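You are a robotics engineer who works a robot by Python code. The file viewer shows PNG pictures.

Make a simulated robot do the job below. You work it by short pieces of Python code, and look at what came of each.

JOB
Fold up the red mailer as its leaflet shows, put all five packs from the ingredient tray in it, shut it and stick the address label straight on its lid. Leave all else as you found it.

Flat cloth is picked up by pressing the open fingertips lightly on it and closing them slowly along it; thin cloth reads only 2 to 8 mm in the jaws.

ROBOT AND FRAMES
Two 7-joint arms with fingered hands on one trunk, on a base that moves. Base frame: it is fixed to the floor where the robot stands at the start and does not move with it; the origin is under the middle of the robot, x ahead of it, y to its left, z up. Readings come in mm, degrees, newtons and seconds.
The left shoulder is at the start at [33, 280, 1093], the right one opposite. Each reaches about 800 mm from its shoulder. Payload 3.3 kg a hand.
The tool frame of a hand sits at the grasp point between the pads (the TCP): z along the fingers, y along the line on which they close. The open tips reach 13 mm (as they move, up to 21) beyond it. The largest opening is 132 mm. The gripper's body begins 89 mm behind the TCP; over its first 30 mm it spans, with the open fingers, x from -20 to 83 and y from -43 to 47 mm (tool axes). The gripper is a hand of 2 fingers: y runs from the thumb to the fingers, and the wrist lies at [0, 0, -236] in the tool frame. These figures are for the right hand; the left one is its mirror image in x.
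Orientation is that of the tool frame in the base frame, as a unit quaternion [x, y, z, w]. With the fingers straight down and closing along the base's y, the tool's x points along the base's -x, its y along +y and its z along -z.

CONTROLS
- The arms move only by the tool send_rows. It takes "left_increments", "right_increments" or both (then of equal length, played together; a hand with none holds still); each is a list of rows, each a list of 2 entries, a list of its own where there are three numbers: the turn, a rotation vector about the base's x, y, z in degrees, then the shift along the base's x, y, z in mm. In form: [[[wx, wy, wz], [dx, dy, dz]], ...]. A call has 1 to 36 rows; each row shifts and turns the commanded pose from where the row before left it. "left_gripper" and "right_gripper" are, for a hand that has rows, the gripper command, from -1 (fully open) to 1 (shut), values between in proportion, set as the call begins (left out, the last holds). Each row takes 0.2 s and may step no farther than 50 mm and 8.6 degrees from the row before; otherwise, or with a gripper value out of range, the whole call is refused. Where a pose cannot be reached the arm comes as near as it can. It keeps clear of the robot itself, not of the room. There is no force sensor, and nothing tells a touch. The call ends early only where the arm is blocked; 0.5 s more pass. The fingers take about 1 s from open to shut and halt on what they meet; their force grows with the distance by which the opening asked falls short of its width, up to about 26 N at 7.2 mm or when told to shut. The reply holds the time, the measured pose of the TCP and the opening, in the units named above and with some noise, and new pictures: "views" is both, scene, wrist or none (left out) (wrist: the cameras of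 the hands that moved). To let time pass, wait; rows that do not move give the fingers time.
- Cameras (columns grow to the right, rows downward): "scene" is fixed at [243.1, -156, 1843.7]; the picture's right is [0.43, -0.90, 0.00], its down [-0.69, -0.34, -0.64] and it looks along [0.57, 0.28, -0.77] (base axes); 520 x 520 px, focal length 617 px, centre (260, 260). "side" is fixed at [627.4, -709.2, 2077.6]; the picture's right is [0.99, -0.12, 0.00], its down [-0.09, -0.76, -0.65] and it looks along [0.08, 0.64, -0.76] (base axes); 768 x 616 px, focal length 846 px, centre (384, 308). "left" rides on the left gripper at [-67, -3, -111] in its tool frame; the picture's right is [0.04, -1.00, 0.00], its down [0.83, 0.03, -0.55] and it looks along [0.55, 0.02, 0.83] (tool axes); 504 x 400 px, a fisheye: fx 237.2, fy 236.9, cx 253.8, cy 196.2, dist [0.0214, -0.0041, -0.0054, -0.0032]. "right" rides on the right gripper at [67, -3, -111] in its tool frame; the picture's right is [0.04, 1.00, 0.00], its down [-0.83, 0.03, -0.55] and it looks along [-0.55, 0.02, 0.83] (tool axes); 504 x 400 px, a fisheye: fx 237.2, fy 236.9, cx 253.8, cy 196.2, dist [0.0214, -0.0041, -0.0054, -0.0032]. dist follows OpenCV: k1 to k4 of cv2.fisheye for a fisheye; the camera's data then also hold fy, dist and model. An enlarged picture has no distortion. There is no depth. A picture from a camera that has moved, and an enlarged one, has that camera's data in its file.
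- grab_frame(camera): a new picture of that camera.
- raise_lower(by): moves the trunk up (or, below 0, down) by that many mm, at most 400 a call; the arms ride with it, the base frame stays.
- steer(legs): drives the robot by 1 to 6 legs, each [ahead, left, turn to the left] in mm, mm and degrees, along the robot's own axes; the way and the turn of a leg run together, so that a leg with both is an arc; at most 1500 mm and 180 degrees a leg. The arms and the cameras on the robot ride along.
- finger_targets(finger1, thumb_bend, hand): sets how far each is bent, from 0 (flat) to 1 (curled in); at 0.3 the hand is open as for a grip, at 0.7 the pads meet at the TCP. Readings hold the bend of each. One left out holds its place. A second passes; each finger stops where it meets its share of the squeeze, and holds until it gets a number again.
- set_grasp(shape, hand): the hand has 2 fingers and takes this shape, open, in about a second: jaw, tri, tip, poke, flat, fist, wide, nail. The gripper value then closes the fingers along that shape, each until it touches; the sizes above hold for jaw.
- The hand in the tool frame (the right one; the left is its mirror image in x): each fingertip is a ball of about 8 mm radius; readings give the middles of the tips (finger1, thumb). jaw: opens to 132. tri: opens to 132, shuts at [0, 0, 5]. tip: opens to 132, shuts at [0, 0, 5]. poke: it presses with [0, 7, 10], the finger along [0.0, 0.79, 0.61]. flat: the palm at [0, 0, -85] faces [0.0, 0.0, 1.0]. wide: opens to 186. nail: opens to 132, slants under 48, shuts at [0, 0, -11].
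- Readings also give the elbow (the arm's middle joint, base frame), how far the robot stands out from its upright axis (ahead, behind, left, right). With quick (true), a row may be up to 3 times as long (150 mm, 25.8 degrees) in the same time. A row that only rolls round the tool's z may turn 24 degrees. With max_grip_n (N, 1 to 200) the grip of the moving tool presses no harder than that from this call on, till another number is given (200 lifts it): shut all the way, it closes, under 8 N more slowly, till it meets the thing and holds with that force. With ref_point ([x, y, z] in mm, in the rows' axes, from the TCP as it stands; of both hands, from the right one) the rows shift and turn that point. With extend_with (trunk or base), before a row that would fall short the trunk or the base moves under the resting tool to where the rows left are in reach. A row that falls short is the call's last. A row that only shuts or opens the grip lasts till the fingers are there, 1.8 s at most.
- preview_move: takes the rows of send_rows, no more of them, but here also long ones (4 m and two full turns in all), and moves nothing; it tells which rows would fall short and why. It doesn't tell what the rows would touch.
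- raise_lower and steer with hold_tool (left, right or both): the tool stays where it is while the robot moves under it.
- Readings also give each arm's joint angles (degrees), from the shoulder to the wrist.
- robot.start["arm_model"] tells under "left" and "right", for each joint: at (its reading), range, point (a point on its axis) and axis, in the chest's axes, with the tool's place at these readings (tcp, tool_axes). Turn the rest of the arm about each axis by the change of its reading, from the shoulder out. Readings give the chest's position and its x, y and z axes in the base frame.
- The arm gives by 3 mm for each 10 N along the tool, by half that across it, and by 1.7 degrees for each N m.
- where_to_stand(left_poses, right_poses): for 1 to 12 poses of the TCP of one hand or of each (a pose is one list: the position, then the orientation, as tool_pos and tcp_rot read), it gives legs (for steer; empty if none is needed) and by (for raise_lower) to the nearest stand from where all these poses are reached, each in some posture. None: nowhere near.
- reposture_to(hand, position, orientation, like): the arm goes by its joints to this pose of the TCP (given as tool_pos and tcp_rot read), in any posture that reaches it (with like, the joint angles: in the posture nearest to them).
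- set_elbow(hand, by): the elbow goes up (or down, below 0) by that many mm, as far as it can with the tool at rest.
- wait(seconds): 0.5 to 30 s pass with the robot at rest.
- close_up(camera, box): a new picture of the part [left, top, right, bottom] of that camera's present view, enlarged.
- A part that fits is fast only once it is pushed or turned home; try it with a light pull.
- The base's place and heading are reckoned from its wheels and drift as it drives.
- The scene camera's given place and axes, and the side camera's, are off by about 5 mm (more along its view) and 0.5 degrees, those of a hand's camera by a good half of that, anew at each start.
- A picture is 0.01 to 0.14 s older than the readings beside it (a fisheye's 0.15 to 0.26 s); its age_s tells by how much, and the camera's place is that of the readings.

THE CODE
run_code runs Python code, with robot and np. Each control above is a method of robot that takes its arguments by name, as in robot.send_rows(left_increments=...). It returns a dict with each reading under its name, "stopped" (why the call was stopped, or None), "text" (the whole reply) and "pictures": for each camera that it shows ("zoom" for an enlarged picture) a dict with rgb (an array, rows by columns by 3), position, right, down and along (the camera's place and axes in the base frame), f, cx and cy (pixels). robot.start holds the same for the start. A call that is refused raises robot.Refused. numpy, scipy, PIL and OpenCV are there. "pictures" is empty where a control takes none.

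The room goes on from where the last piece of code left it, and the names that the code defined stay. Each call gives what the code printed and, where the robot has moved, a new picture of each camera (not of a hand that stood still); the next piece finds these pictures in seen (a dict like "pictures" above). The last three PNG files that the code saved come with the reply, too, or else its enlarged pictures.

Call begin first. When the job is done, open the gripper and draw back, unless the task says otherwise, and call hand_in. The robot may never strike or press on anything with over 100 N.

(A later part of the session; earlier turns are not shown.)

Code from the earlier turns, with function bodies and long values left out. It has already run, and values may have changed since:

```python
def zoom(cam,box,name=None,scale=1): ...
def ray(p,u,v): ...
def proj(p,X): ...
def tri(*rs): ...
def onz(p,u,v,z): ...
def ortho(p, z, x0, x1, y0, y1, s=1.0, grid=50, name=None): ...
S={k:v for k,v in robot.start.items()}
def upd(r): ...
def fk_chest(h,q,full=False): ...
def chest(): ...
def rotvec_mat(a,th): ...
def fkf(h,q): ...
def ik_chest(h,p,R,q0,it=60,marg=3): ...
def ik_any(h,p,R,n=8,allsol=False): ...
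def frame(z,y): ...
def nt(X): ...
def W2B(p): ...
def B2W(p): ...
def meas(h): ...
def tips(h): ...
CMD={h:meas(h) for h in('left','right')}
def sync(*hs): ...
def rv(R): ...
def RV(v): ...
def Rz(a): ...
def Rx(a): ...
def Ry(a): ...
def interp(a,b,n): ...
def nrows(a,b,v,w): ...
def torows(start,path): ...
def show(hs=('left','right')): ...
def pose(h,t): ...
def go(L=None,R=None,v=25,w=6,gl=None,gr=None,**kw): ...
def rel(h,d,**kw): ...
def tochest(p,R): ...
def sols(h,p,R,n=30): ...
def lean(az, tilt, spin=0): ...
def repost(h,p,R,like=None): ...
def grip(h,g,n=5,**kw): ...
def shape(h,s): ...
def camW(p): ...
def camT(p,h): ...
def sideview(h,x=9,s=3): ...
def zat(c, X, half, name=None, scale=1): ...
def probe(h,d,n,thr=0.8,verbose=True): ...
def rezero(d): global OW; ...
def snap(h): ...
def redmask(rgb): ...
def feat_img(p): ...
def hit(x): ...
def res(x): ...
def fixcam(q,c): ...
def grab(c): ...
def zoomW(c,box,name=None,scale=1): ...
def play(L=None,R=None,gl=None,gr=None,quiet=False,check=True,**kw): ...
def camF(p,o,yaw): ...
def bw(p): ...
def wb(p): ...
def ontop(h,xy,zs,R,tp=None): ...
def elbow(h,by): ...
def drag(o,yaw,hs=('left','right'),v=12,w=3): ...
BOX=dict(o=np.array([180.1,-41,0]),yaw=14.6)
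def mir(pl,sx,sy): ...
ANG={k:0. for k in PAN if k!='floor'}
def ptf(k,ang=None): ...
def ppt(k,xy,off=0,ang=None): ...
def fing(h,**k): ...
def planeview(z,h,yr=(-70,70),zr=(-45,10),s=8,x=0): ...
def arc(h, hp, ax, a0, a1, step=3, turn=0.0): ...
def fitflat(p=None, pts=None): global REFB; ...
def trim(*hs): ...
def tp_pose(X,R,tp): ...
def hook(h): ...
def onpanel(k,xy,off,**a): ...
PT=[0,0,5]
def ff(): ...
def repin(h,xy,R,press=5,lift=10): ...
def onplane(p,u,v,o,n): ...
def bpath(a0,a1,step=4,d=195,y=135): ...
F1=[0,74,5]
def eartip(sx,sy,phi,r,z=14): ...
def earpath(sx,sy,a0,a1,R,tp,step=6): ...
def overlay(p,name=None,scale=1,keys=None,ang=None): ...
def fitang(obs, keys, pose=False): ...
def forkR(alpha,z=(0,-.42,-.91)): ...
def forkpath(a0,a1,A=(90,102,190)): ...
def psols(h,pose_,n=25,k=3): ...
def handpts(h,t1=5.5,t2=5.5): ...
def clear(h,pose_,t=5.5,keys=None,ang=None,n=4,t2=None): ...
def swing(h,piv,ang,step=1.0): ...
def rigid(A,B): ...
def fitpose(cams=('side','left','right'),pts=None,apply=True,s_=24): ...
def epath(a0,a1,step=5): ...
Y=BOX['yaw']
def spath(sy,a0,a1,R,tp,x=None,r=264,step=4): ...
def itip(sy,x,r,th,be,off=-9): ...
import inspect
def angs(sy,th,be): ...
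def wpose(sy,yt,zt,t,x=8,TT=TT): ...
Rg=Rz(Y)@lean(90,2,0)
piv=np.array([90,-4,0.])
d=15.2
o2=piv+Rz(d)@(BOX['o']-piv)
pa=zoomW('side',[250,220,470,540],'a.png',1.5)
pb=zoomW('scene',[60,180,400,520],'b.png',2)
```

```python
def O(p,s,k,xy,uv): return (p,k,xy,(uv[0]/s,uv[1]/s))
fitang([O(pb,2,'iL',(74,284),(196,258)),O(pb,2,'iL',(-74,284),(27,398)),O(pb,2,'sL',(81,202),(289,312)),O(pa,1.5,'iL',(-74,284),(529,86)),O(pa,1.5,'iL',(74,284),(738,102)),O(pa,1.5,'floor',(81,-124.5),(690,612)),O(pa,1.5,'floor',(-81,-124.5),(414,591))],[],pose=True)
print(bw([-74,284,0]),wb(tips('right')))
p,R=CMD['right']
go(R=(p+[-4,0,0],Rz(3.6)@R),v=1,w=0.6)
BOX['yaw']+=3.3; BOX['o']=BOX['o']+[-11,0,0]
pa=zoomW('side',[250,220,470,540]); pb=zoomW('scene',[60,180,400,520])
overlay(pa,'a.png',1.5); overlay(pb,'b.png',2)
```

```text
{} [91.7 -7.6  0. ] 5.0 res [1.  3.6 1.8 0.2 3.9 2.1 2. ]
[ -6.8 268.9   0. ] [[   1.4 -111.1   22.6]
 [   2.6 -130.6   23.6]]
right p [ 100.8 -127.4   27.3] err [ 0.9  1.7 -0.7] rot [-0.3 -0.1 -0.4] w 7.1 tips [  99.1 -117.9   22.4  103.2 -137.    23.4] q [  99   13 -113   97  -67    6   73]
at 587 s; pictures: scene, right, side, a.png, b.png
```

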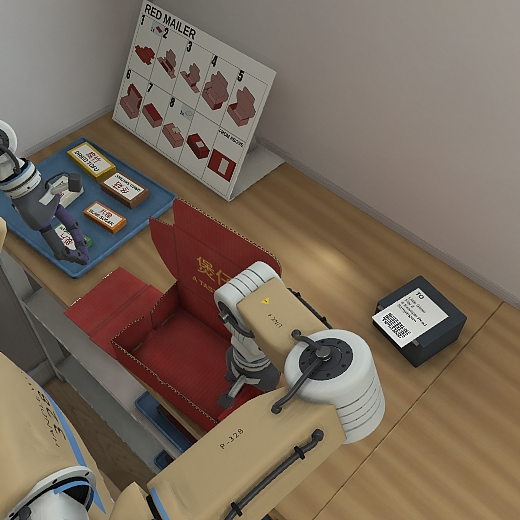

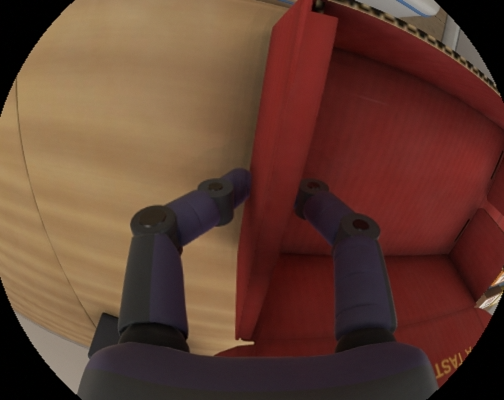

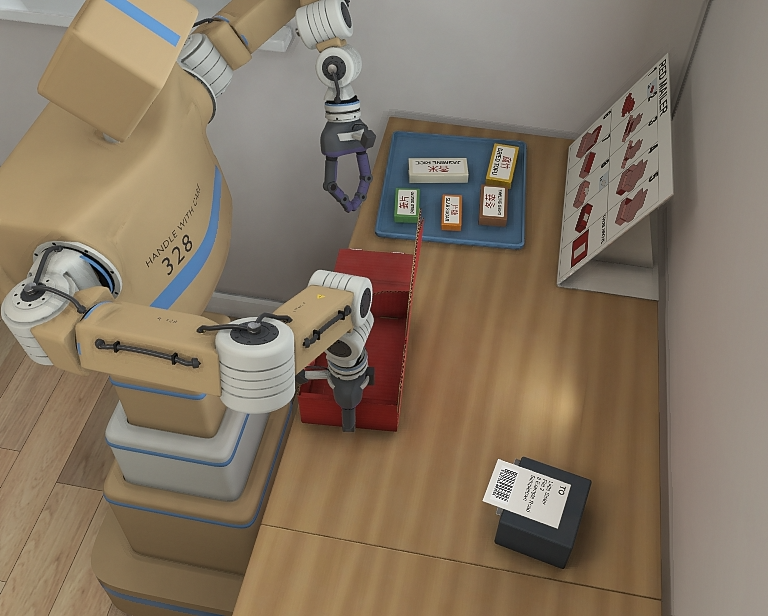

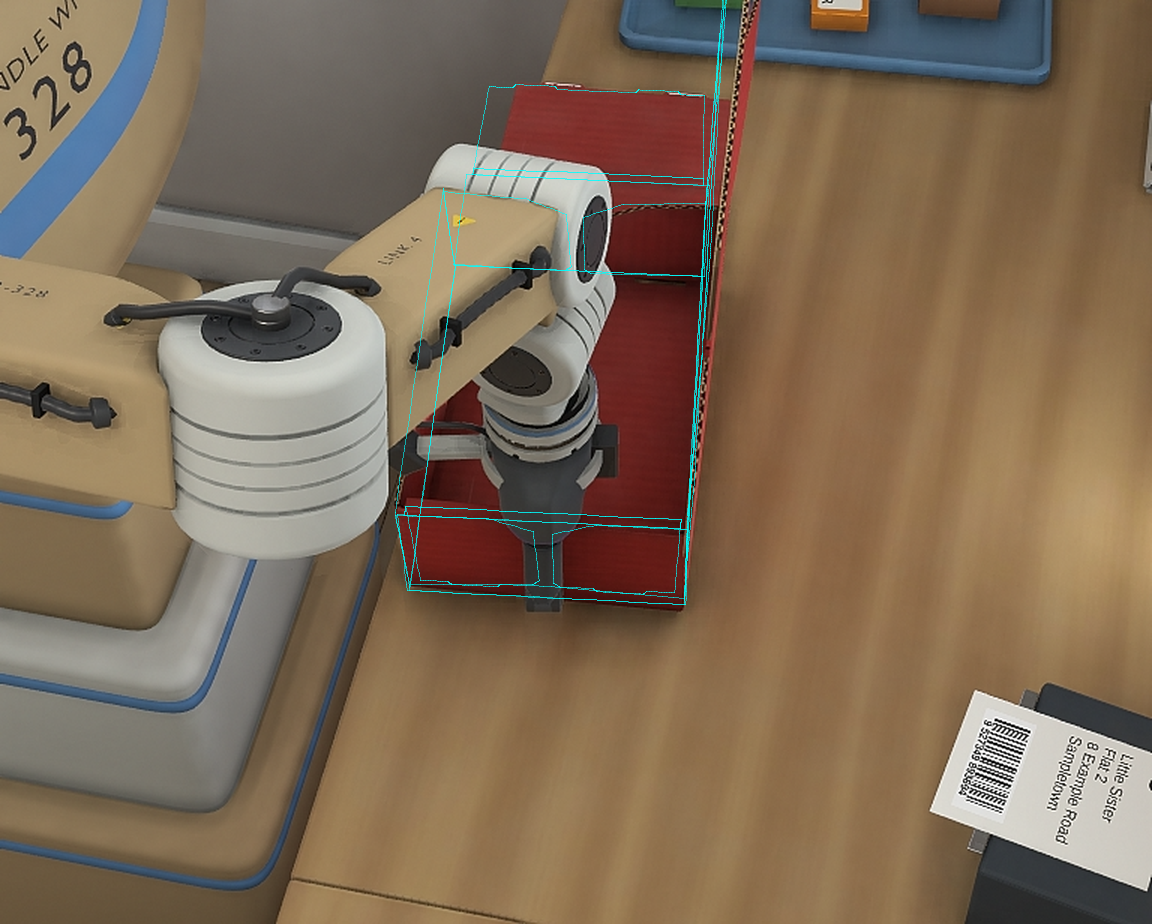

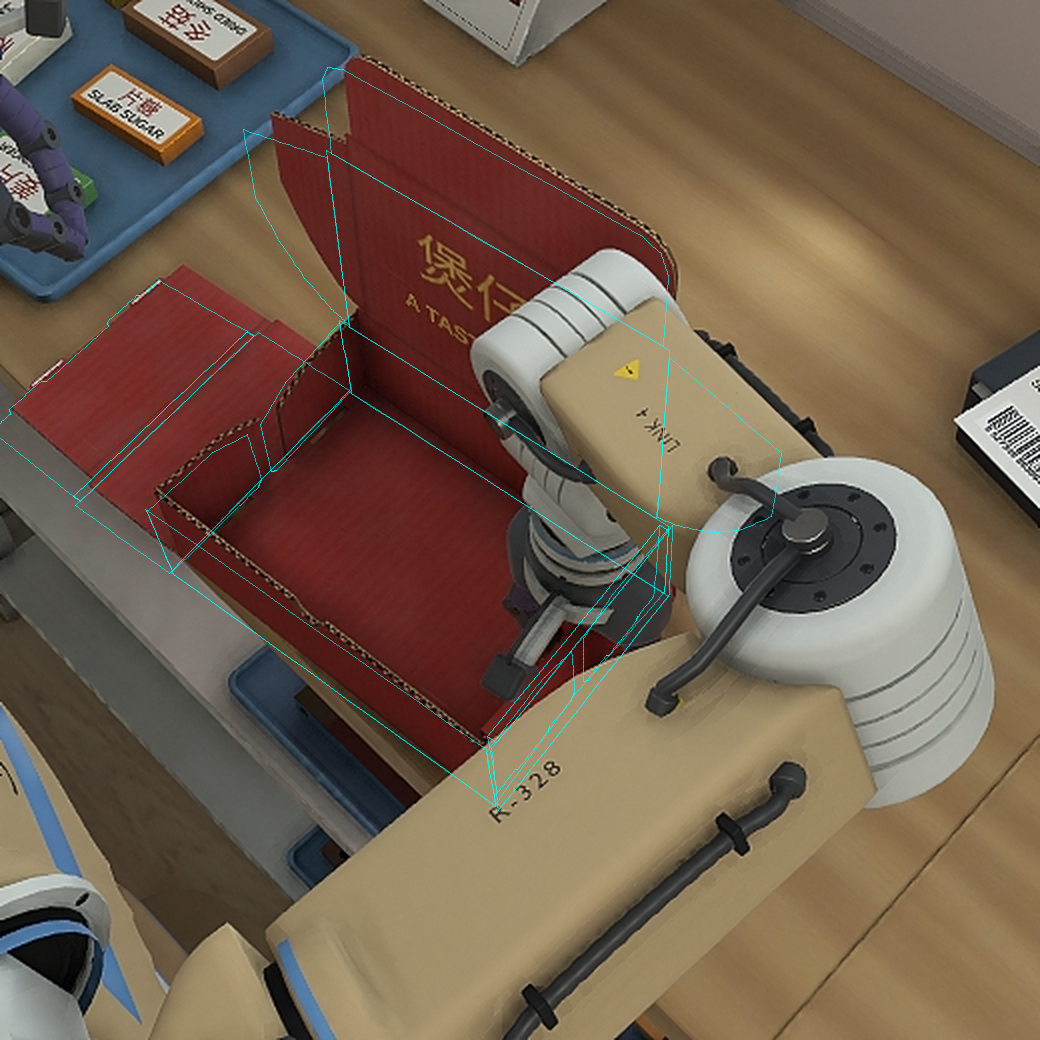

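```python
p,R=CMD['right']
go(R=(p+[-5,0,0],Rz(2.5)@R),v=1,w=0.6)
p,R=CMD['right']
go(R=(p,Rz(-4)@R),v=1,w=1,quiet=True)
grip('right',0.2,5)
go(R=CMD['right'][0]+[-5,-5,105],v=25)
BOX['yaw']=7.5; BOX['o']=np.array([80,-8,0.])
pa=zoomW('side',[250,220,470,540]); pb=zoomW('scene',[60,180,400,520])
overlay(pa,'a.png',1.5); overlay(pb,'b.png',2)
```

```text
right p [  96.2 -128.3   27.5] err [ 1.4  0.9 -0.5] rot [-0.2 -0.4 -0.1] w 7.1 tips [  94.1 -118.9   22.6   99.1 -137.7   23.6] q [  99   13 -113   98  -66    5   71]
right p [  95.  -130.5   25.8] err [ 0.2 -1.3 -2.2] rot [-0.  -0.1 -0.1] w 52.8 tips [  89.1  -96.4   21.7  101.  -165.1   20.5] q [  99   14 -112   99  -67    5   75]
right p [  90.2 -132.6  132.8] err [ 0.4  1.6 -0.2] rot [ 0.  -0.2 -0.1] w 52.8 tips [  84.3  -98.5  128.7   96.2 -167.2  127.5] q [ 115   16 -107  105  -72   19   79]
at 593 s; pictures: scene, right, side, a.png, b.png
```

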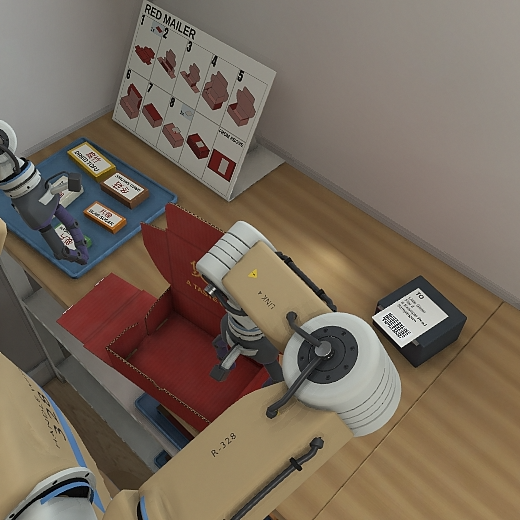

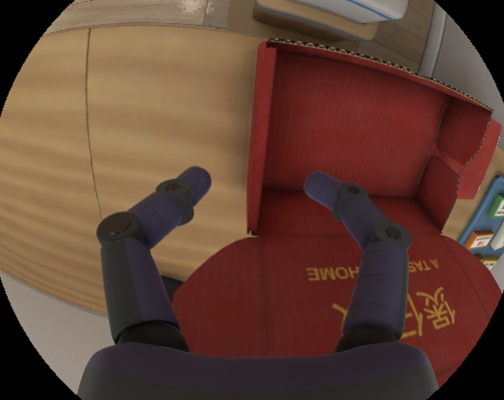

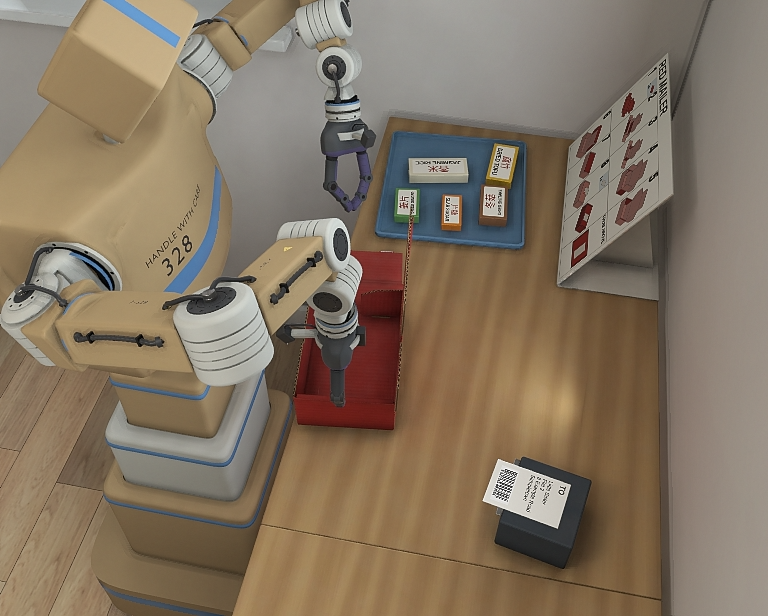

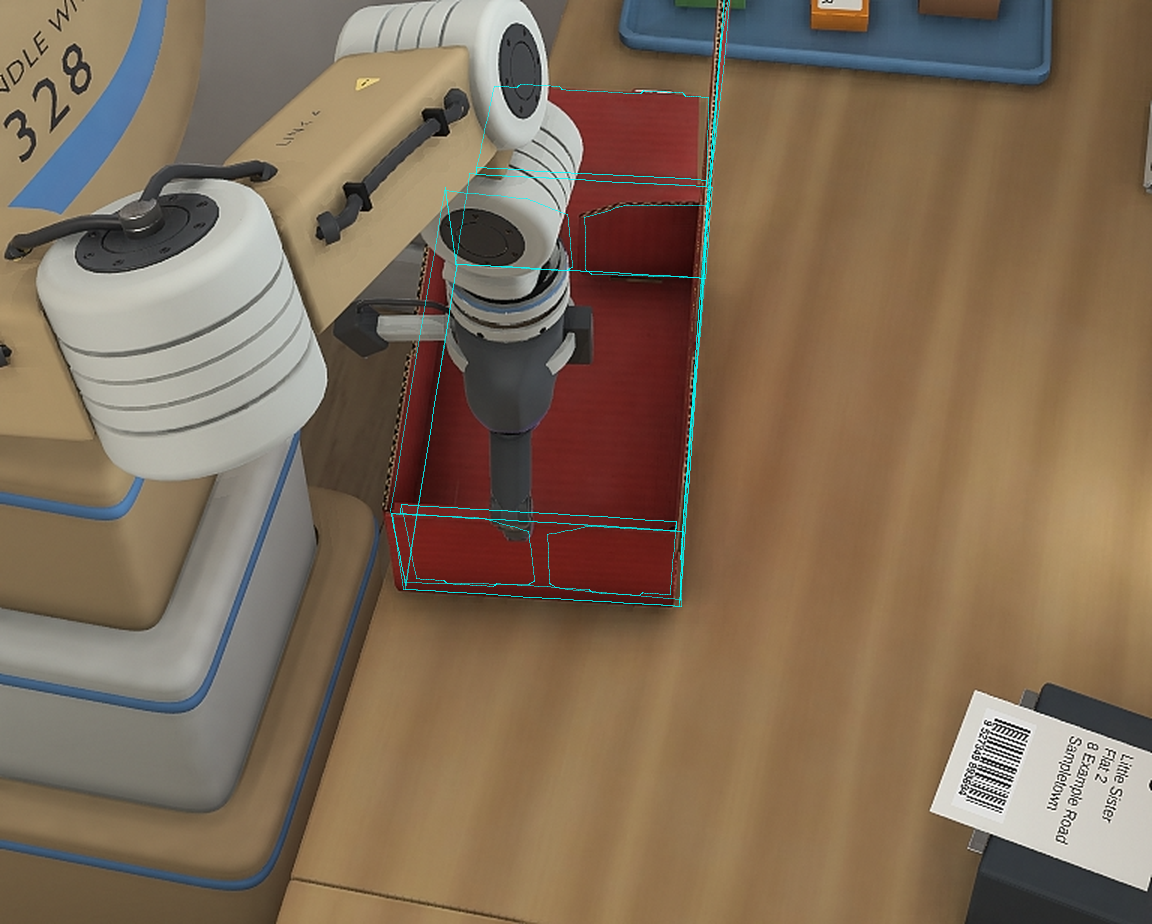

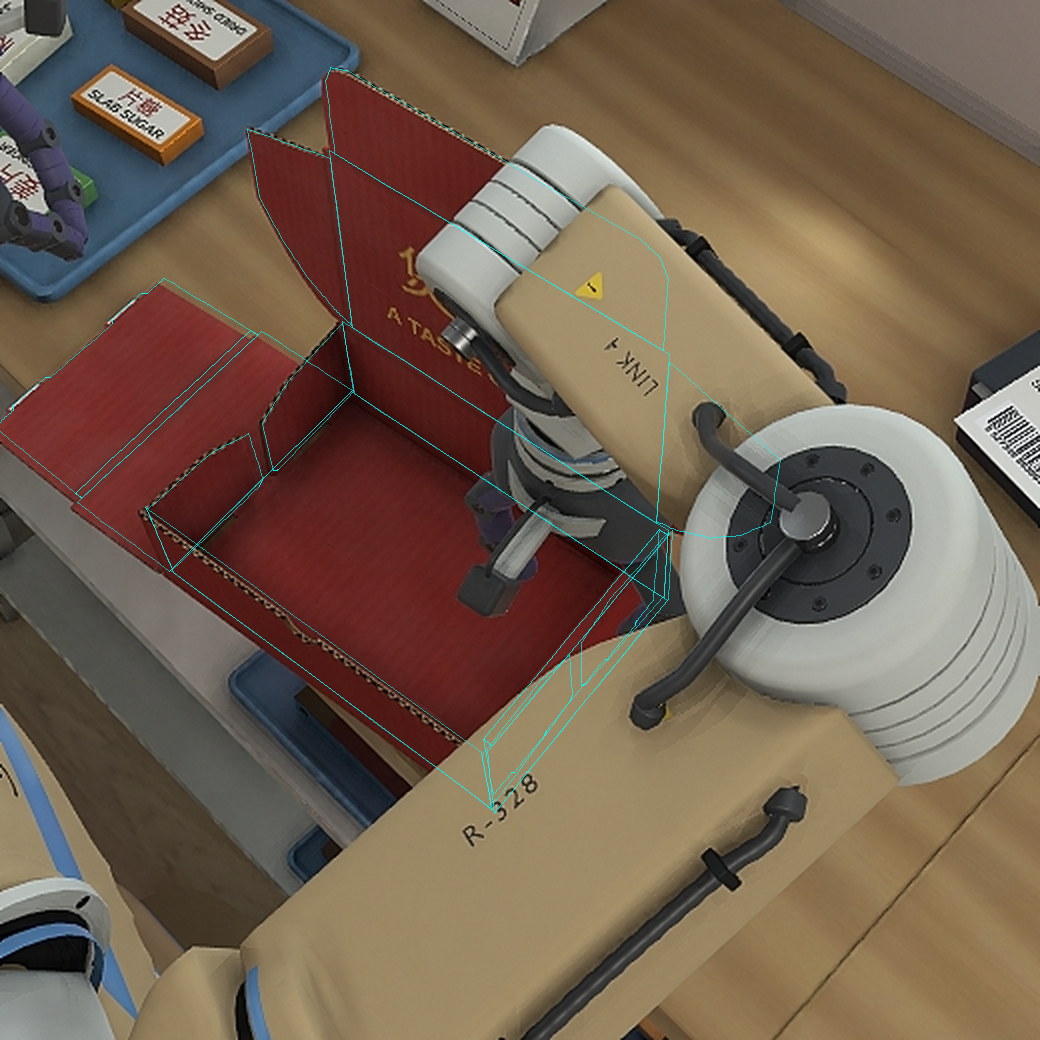

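```python
BOX['yaw']=7.7; BOX['o']=np.array([77.5,-8,0.]); Y=BOX['yaw']
RHr=Rz(Y)@lean(82,27,320)
pin=ontop('right',bw([8,0,0])[:2],2.2,RHr,np.array([0,0,5.]))
print(pin[0], clear('right',pin))
for be in (45,60,90,110): print(clear('right',pin,ang=angs(1,90,be),keys=['iL']))
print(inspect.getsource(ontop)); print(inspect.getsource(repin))
go(R=(CMD['right'][0]+[0,60,20],RHr),gr=1)
elbow('right',-30)
go(R=(pin[0]+[0,-10,60],RHr)); trim('right')
go(R=(pin[0]+[0,0,12],RHr),v=12)
```

```text
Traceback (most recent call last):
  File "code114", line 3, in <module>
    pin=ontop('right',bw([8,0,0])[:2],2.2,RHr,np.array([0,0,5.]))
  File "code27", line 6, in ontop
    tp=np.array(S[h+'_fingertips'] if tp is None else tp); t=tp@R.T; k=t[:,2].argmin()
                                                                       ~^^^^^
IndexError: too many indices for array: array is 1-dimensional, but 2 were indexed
at 593 s; pictures: none, as the robot has not moved
```

```python
CT=np.array([[0,5.5,5],[0,-5.5,5.]])
pin=ontop('right',bw([8,0,0])[:2],2.2,RHr,CT)
print(pin, clear('right',pin))
for be in (45,60,90,110): print(clear('right',pin,ang=angs(1,90,be),keys=['iL']))
go(R=(CMD['right'][0]+[0,60,20],RHr),gr=1)
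elbow('right',-30)
go(R=(pin[0]+[0,-10,60],RHr)); trim('right')
go(R=(pin[0]+[0,0,12],RHr),v=12)
```

```text
(array([88.4, -5.1, 17. ]), array([[-0.8,  0.5,  0. ],
       [ 0.5,  0.8,  0.5],
       [ 0.2,  0.4, -0.9]])) [(0.3, 'floor', 'thtip'), (36.6, 'B', 'f11'), (36.6, 'lid', 'wrist'), (36.9, 'tuck', 'wrist')]
[(58.1, 'iL', 'cam')]
[(45.1, 'iL', 'cam')]
[(23.8, 'iL', 'f11')]
[(23.0, 'iL', 'f11')]
right p [ 89.6 -73.8 152.5] err [-0.3  0.3 -0.5] rot [ 0.   0.2 -0.1] w 0.3 tips [ 94.9 -62.9 151.8  86.9 -74.8 145.6] q [102  31 -94 111 -61  13 118]
right elbow [  10. -400.  407.] [ 95.  30. -85. 110. -68.  10. 115.]
right p [ 88.2 -14.7  76.4] err [-0.1  0.4 -0.6] rot [-0.1  0.4  0.1] w 0.3 tips [ 92.6  -6.4  75.3  87.3 -15.   71.5] q [ 85  19 -90 100 -62  -1 112]
right p [87.9 -6.4 27. ] err [-0.4 -1.3 -2. ] rot [-0.1  0.4  0.1] w 0.3 tips [92.3  1.9 25.9 87.  -6.7 22.1] q [ 80  17 -93  95 -58  -5 107]
at 599 s; pictures: scene, right, side
```

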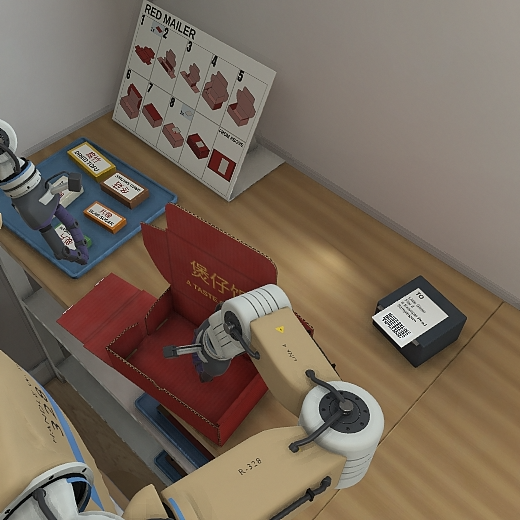

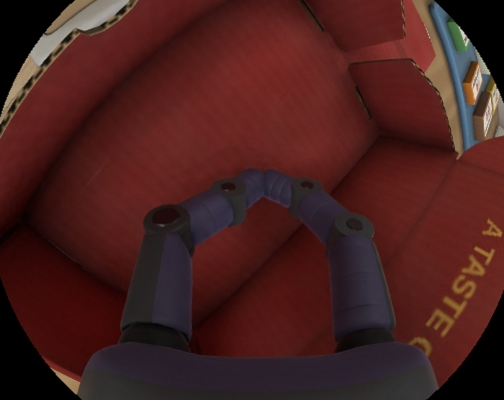

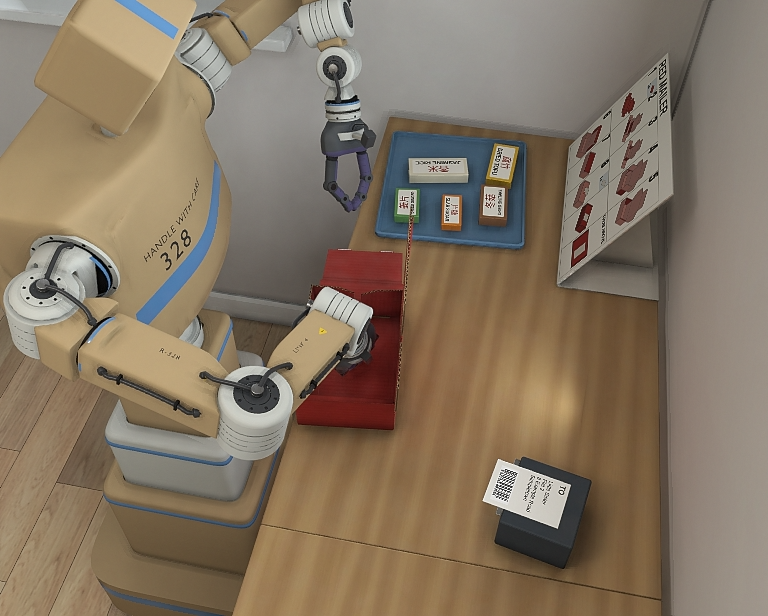

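```python
fitpose(('right','side'),apply=False)
overlay(grab('right'),'a.png',2)
trim('right')
go(R=ontop('right',bw([8,0,0])[:2],2.2-5.5,RHr,CT),v=4)
LS=Rz(Y)@lean(-90,64,270)
for X in ([-66,312,30],[-65,266,-22],[-10,200,140],[20,102,139]):
    psols('left',tp_pose(bw(X),LS,F1),n=30,k=4)
```

```text
fit 11 med res 1.48 delta [-2.   0.6 -0.2] [77.5 -8.   0. ] 7.7
right p [89.6 -5.8 15. ] err [ 1.3 -0.8  3.5] rot [0.2 0.3 0. ] w 0.3 tips [94.   2.5 14.  88.7 -5.9 11.1] q [ 78  17 -95  93 -56  -5 105]
[(30, [-6, 92, -56, 114, -6, 41, 114], [-243, 575, 370]), (23, [-43, 61, 18, 111, -61, 34, 98], [-329, 542, 269]), (22, [-44, 62, 18, 111, -59, 34, 99], [-327, 544, 275]), (17, [-49, 68, 15, 112, -49, 36, 102], [-317, 555, 297])]
[(36, [-25, 67, -18, 108, -39, 30, 101], [-287, 547, 262]), (36, [-25, 67, -18, 108, -39, 30, 101], [-287, 547, 262]), (36, [-24, 68, -22, 108, -35, 30, 102], [-282, 550, 268]), (36, [-28, 61, -9, 107, -48, 28, 98], [-301, 535, 244])]
[(8, [-9, 55, 12, 136, -68, 20, 140], [-257, 524, 220]), (8, [34, 87, -61, 136, -22, 21, 141], [-224, 573, 359]), (8, [-48, 100, 10, 136, -7, 21, 142], [-196, 569, 401]), (8, [68, 87, -98, 136, -20, 21, 141], [-220, 573, 366])]
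[(12, [20, 46, -22, 132, -63, 2, 149], [-164, 486, 196]), (12, [22, 50, -27, 132, -58, 2, 149], [-162, 497, 209]), (11, [82, 63, -112, 133, -10, 4, 152], [-106, 532, 352]), (4, [15, 34, -7, 132, -80, 0, 148], [-167, 443, 157])]
at 601 s; pictures: scene, right, side, a.png
```

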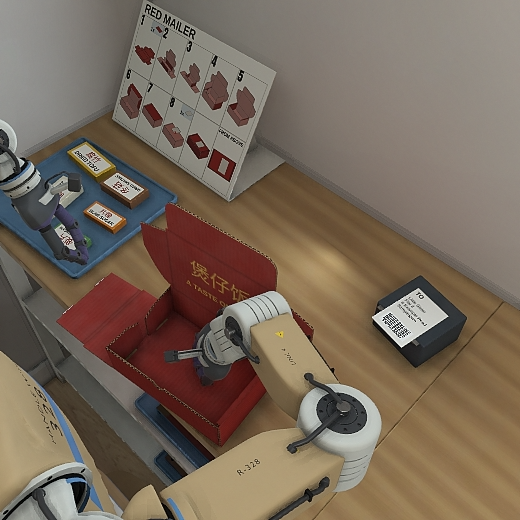

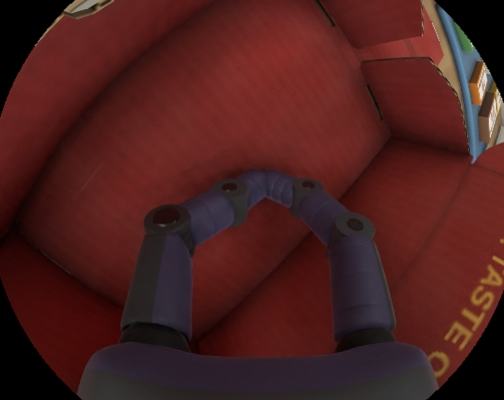

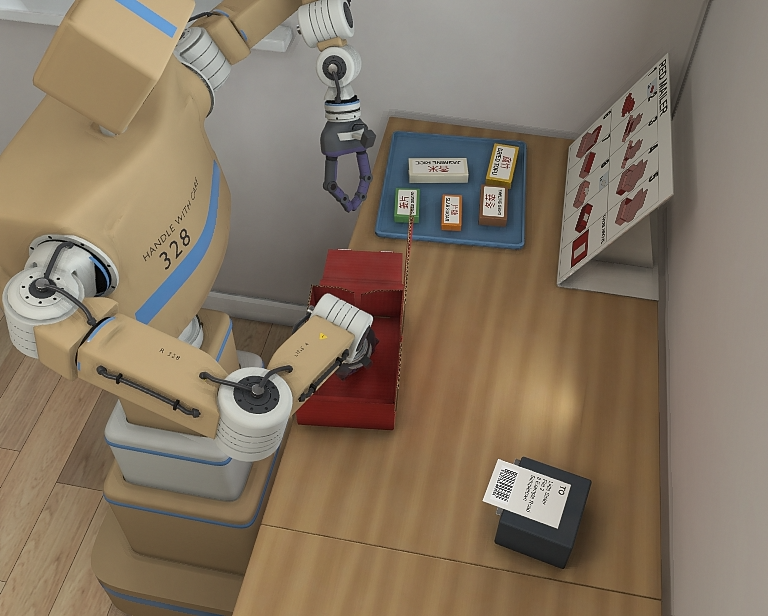

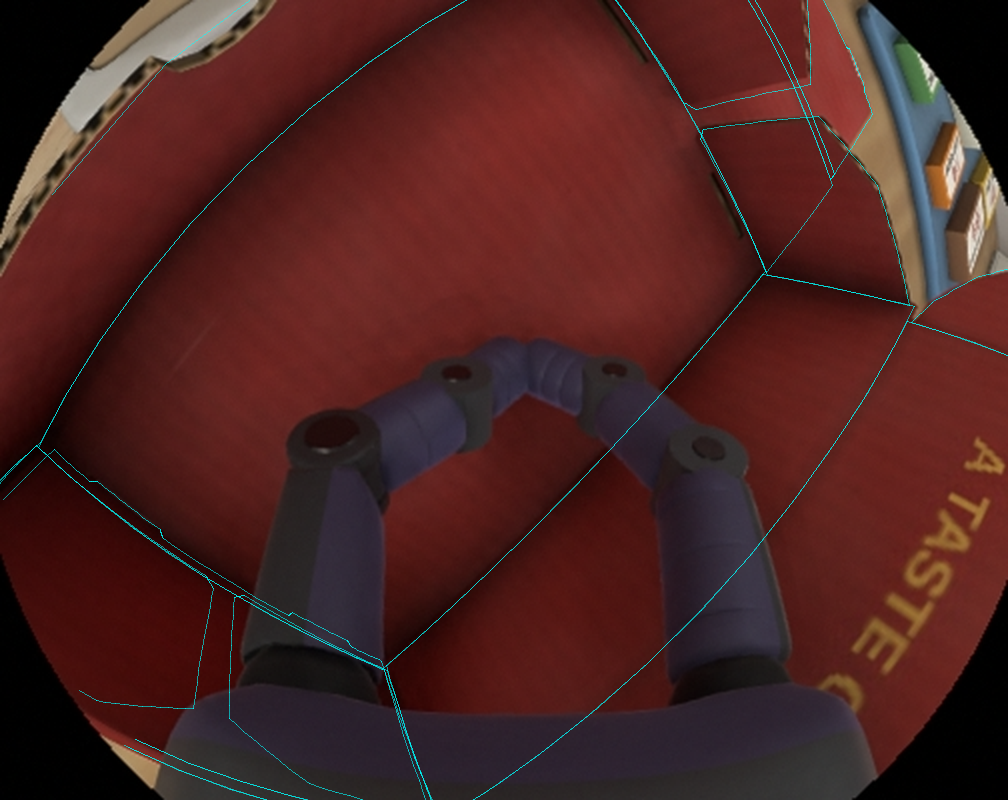

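```python
rel('right',[0,0,-2])
BOX['o']=BOX['o']+[-1,0.3,0]
go(L=(np.array([-50,330,140.]),Rz(Y)@lean(-90,60,-30)),v=25,w=5)
P0=np.array([-70,330,130.])
pth=[(CMD['left'][0]+(P0-CMD['left'][0])*k/38,Rz(Y)@lean(-90,60+4*k/38,-30+300*k/38)) for k in range(1,39)]
play(L=pth)
grip('left',-1,5)
print(S['left_elbow'],B2W(np.array(S['left_elbow'])))
```

```text
right p [88.5 -6.7 15.3] err [ 0.1 -1.7  5.8] rot [ 0.2  0.2 -0. ] w 0.3 tips [93.1  1.8 13.  87.5 -6.8 11.4] q [ 78  17 -95  93 -56  -5 105]
left p [-52.5 328.5 141.6] err [-2.5 -1.5  1.6] rot [ 0.1  0.2 -0. ] w 0.0 tips [-49.8 327.9 135.8 -54.3 322.8 143.4] q [  36  106  -68  120  -24   49 -172]
left p [-70.5 330.9 127.8] err [-0.5  0.9 -2.2] rot [-0.1  0.3  0.4] w 0.0 tips [-64.8 328.3 126.1 -74.9 326.9 126.1] q [ 52 105 -88 118 -26  52 121]
left p [-70.4 330.7 128. ] err [-0.4  0.7 -2. ] rot [-0.1  0.1  0.1] w 130.7 tips [   4.2  335.7  124.8 -144.   317.5  126.3] q [ 52 105 -88 118 -26  52 121]
[516.5, 851.2, 1272.0] [-292.2  569.9  410.5]
at 615 s; pictures: scene, left, side
```

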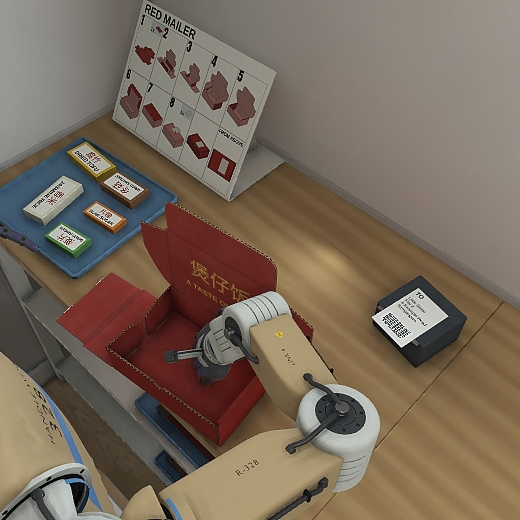

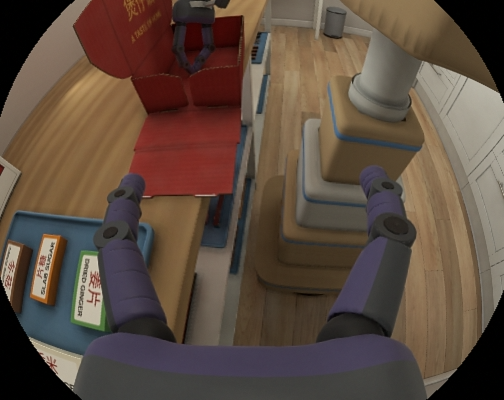

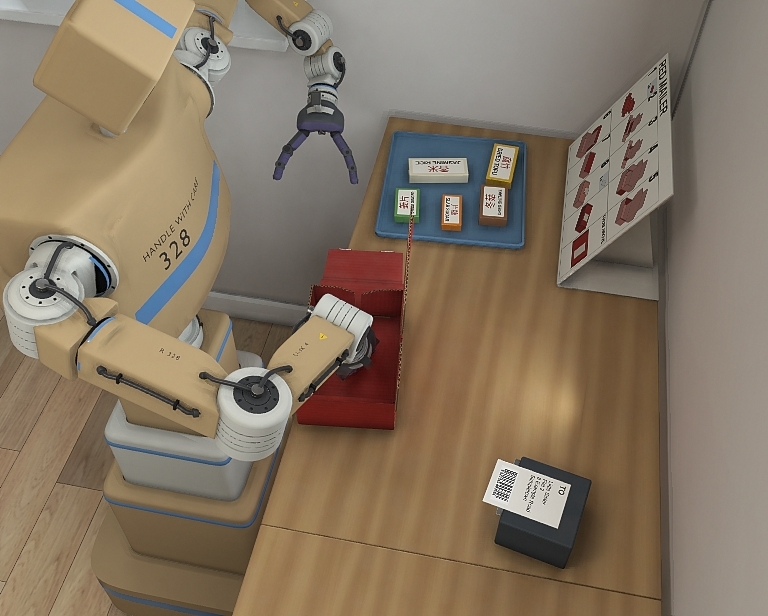

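```python
LS=Rz(Y)@lean(-90,64,270)
elbow('left',-50)
go(L=tp_pose(bw([-64,312,30]),LS,F1),v=25); trim('left')
go(L=tp_pose(bw([-64,305,-20]),LS,F1),v=12,quiet=True)
go(L=tp_pose(bw([-64,266,-22]),LS,F1),v=10); print(tips('left'))
play(L=spath(1,-5,50,LS,F1,step=3))
ANG['sL']=50; overlay(grab('left'),'a.png',2); overlay(zoomW('scene',[20,160,340,480]),'b.png',2)
```

```text
left elbow [-315.  568.  367.] [  97.  106. -118.  116.  -48.   50.  115.]
left p [-103.8  290.1   29.5] err [-1.1  2.6 -2.7] rot [-0.1  0.2  0.2] w 130.7 tips [ -29.2  295.2   26.1 -177.3  276.7   27.9] q [  88   92 -147  113  -10   41  112]
left p [-99.1 241.4 -21.7] err [-2.6 -0.5 -1.9] rot [-0.2  0.1  0.3] w 130.7 tips [ -24.5  246.5  -25.  -172.7  227.9  -23.4] q [  58   76 -133  109   10   33  117]
[[ -24.5  246.5  -25. ]
 [-172.7  227.9  -23.4]]
left p [-37.3 204.7 105.9] err [-0.3  0.5  0.8] rot [-0.2  0.2  0.4] w 130.7 tips [  38.5  210.3  103.2 -110.8  191.1  104.3] q [  74   87 -113  130  -15   24  133]
at 625 s; pictures: scene, left, side, a.png, b.png
```

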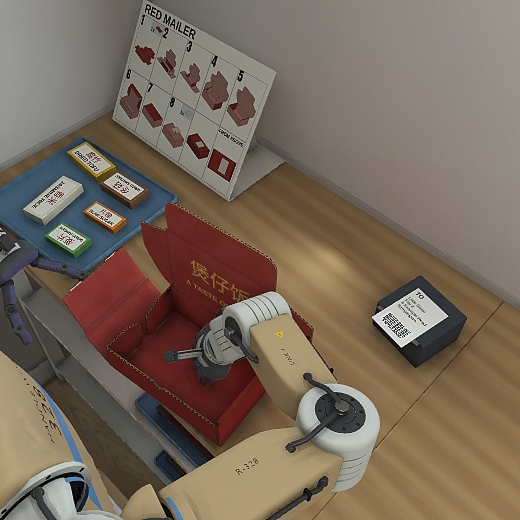

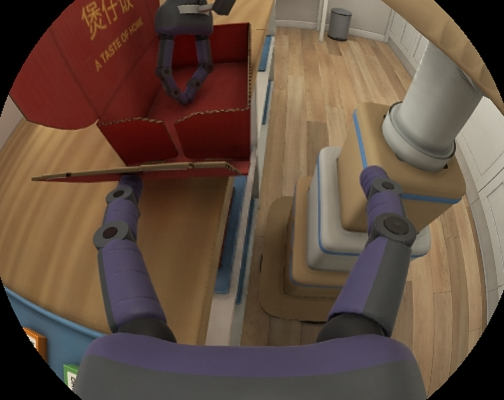

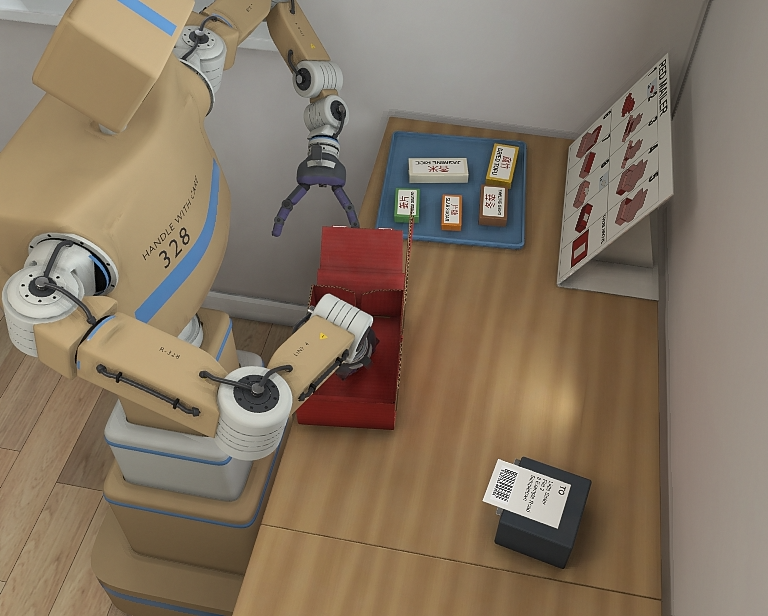

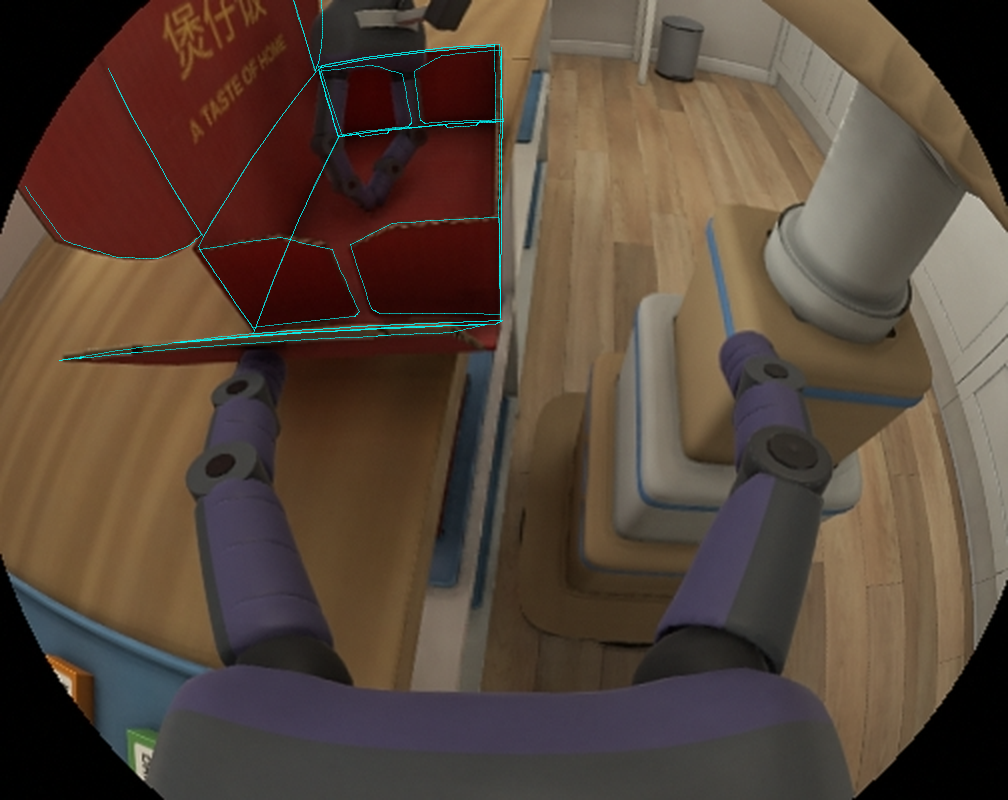

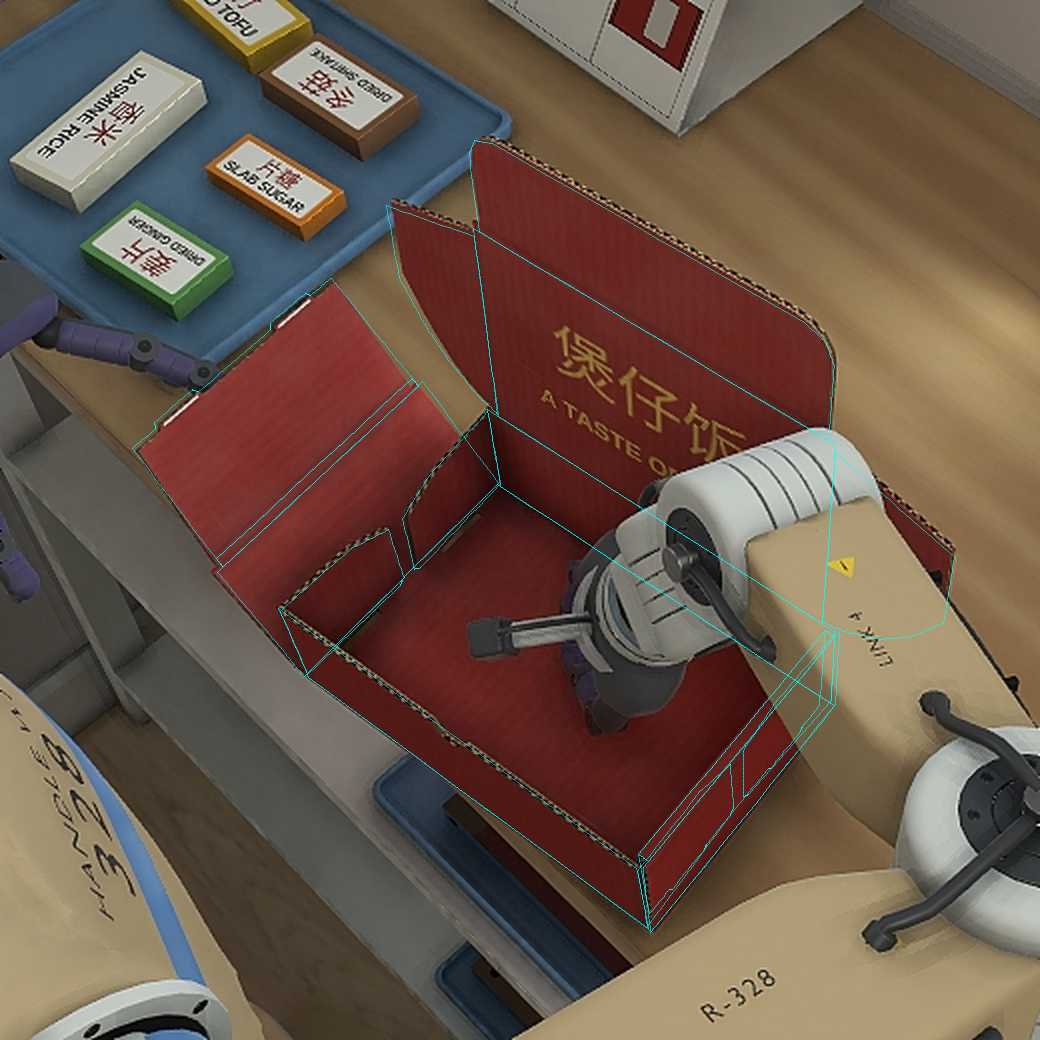

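```python
path=[tp_pose(itip(1,np.interp(a,[50,75],[-10,20]),56,a,0),LS,F1) for a in np.arange(53,91,3.7)]
path+=[tp_pose(itip(1,20,56,90,b),LS,F1) for b in np.arange(5,31,5)]
play(L=path); print(wb(tips('left')))
ANG.update(sL=90,pL=14,iL=14); overlay(grab('left'),'a.png',2); overlay(zoomW('scene',[20,160,340,480]),'b.png',2)
```

```text
left p [  8.2  90.  139.8] err [-0.5 -0.4 -0.8] rot [-0.2  0.2  0.4] w 130.7 tips [ 82.   95.8 137.3 -65.3  76.3 138.2] q [  75   64 -105  134  -13    2  152]
[[  19.3  101.8  137.3]
 [-129.2  102.3  138.2]]
at 629 s; pictures: scene, left, side, a.png, b.png
```

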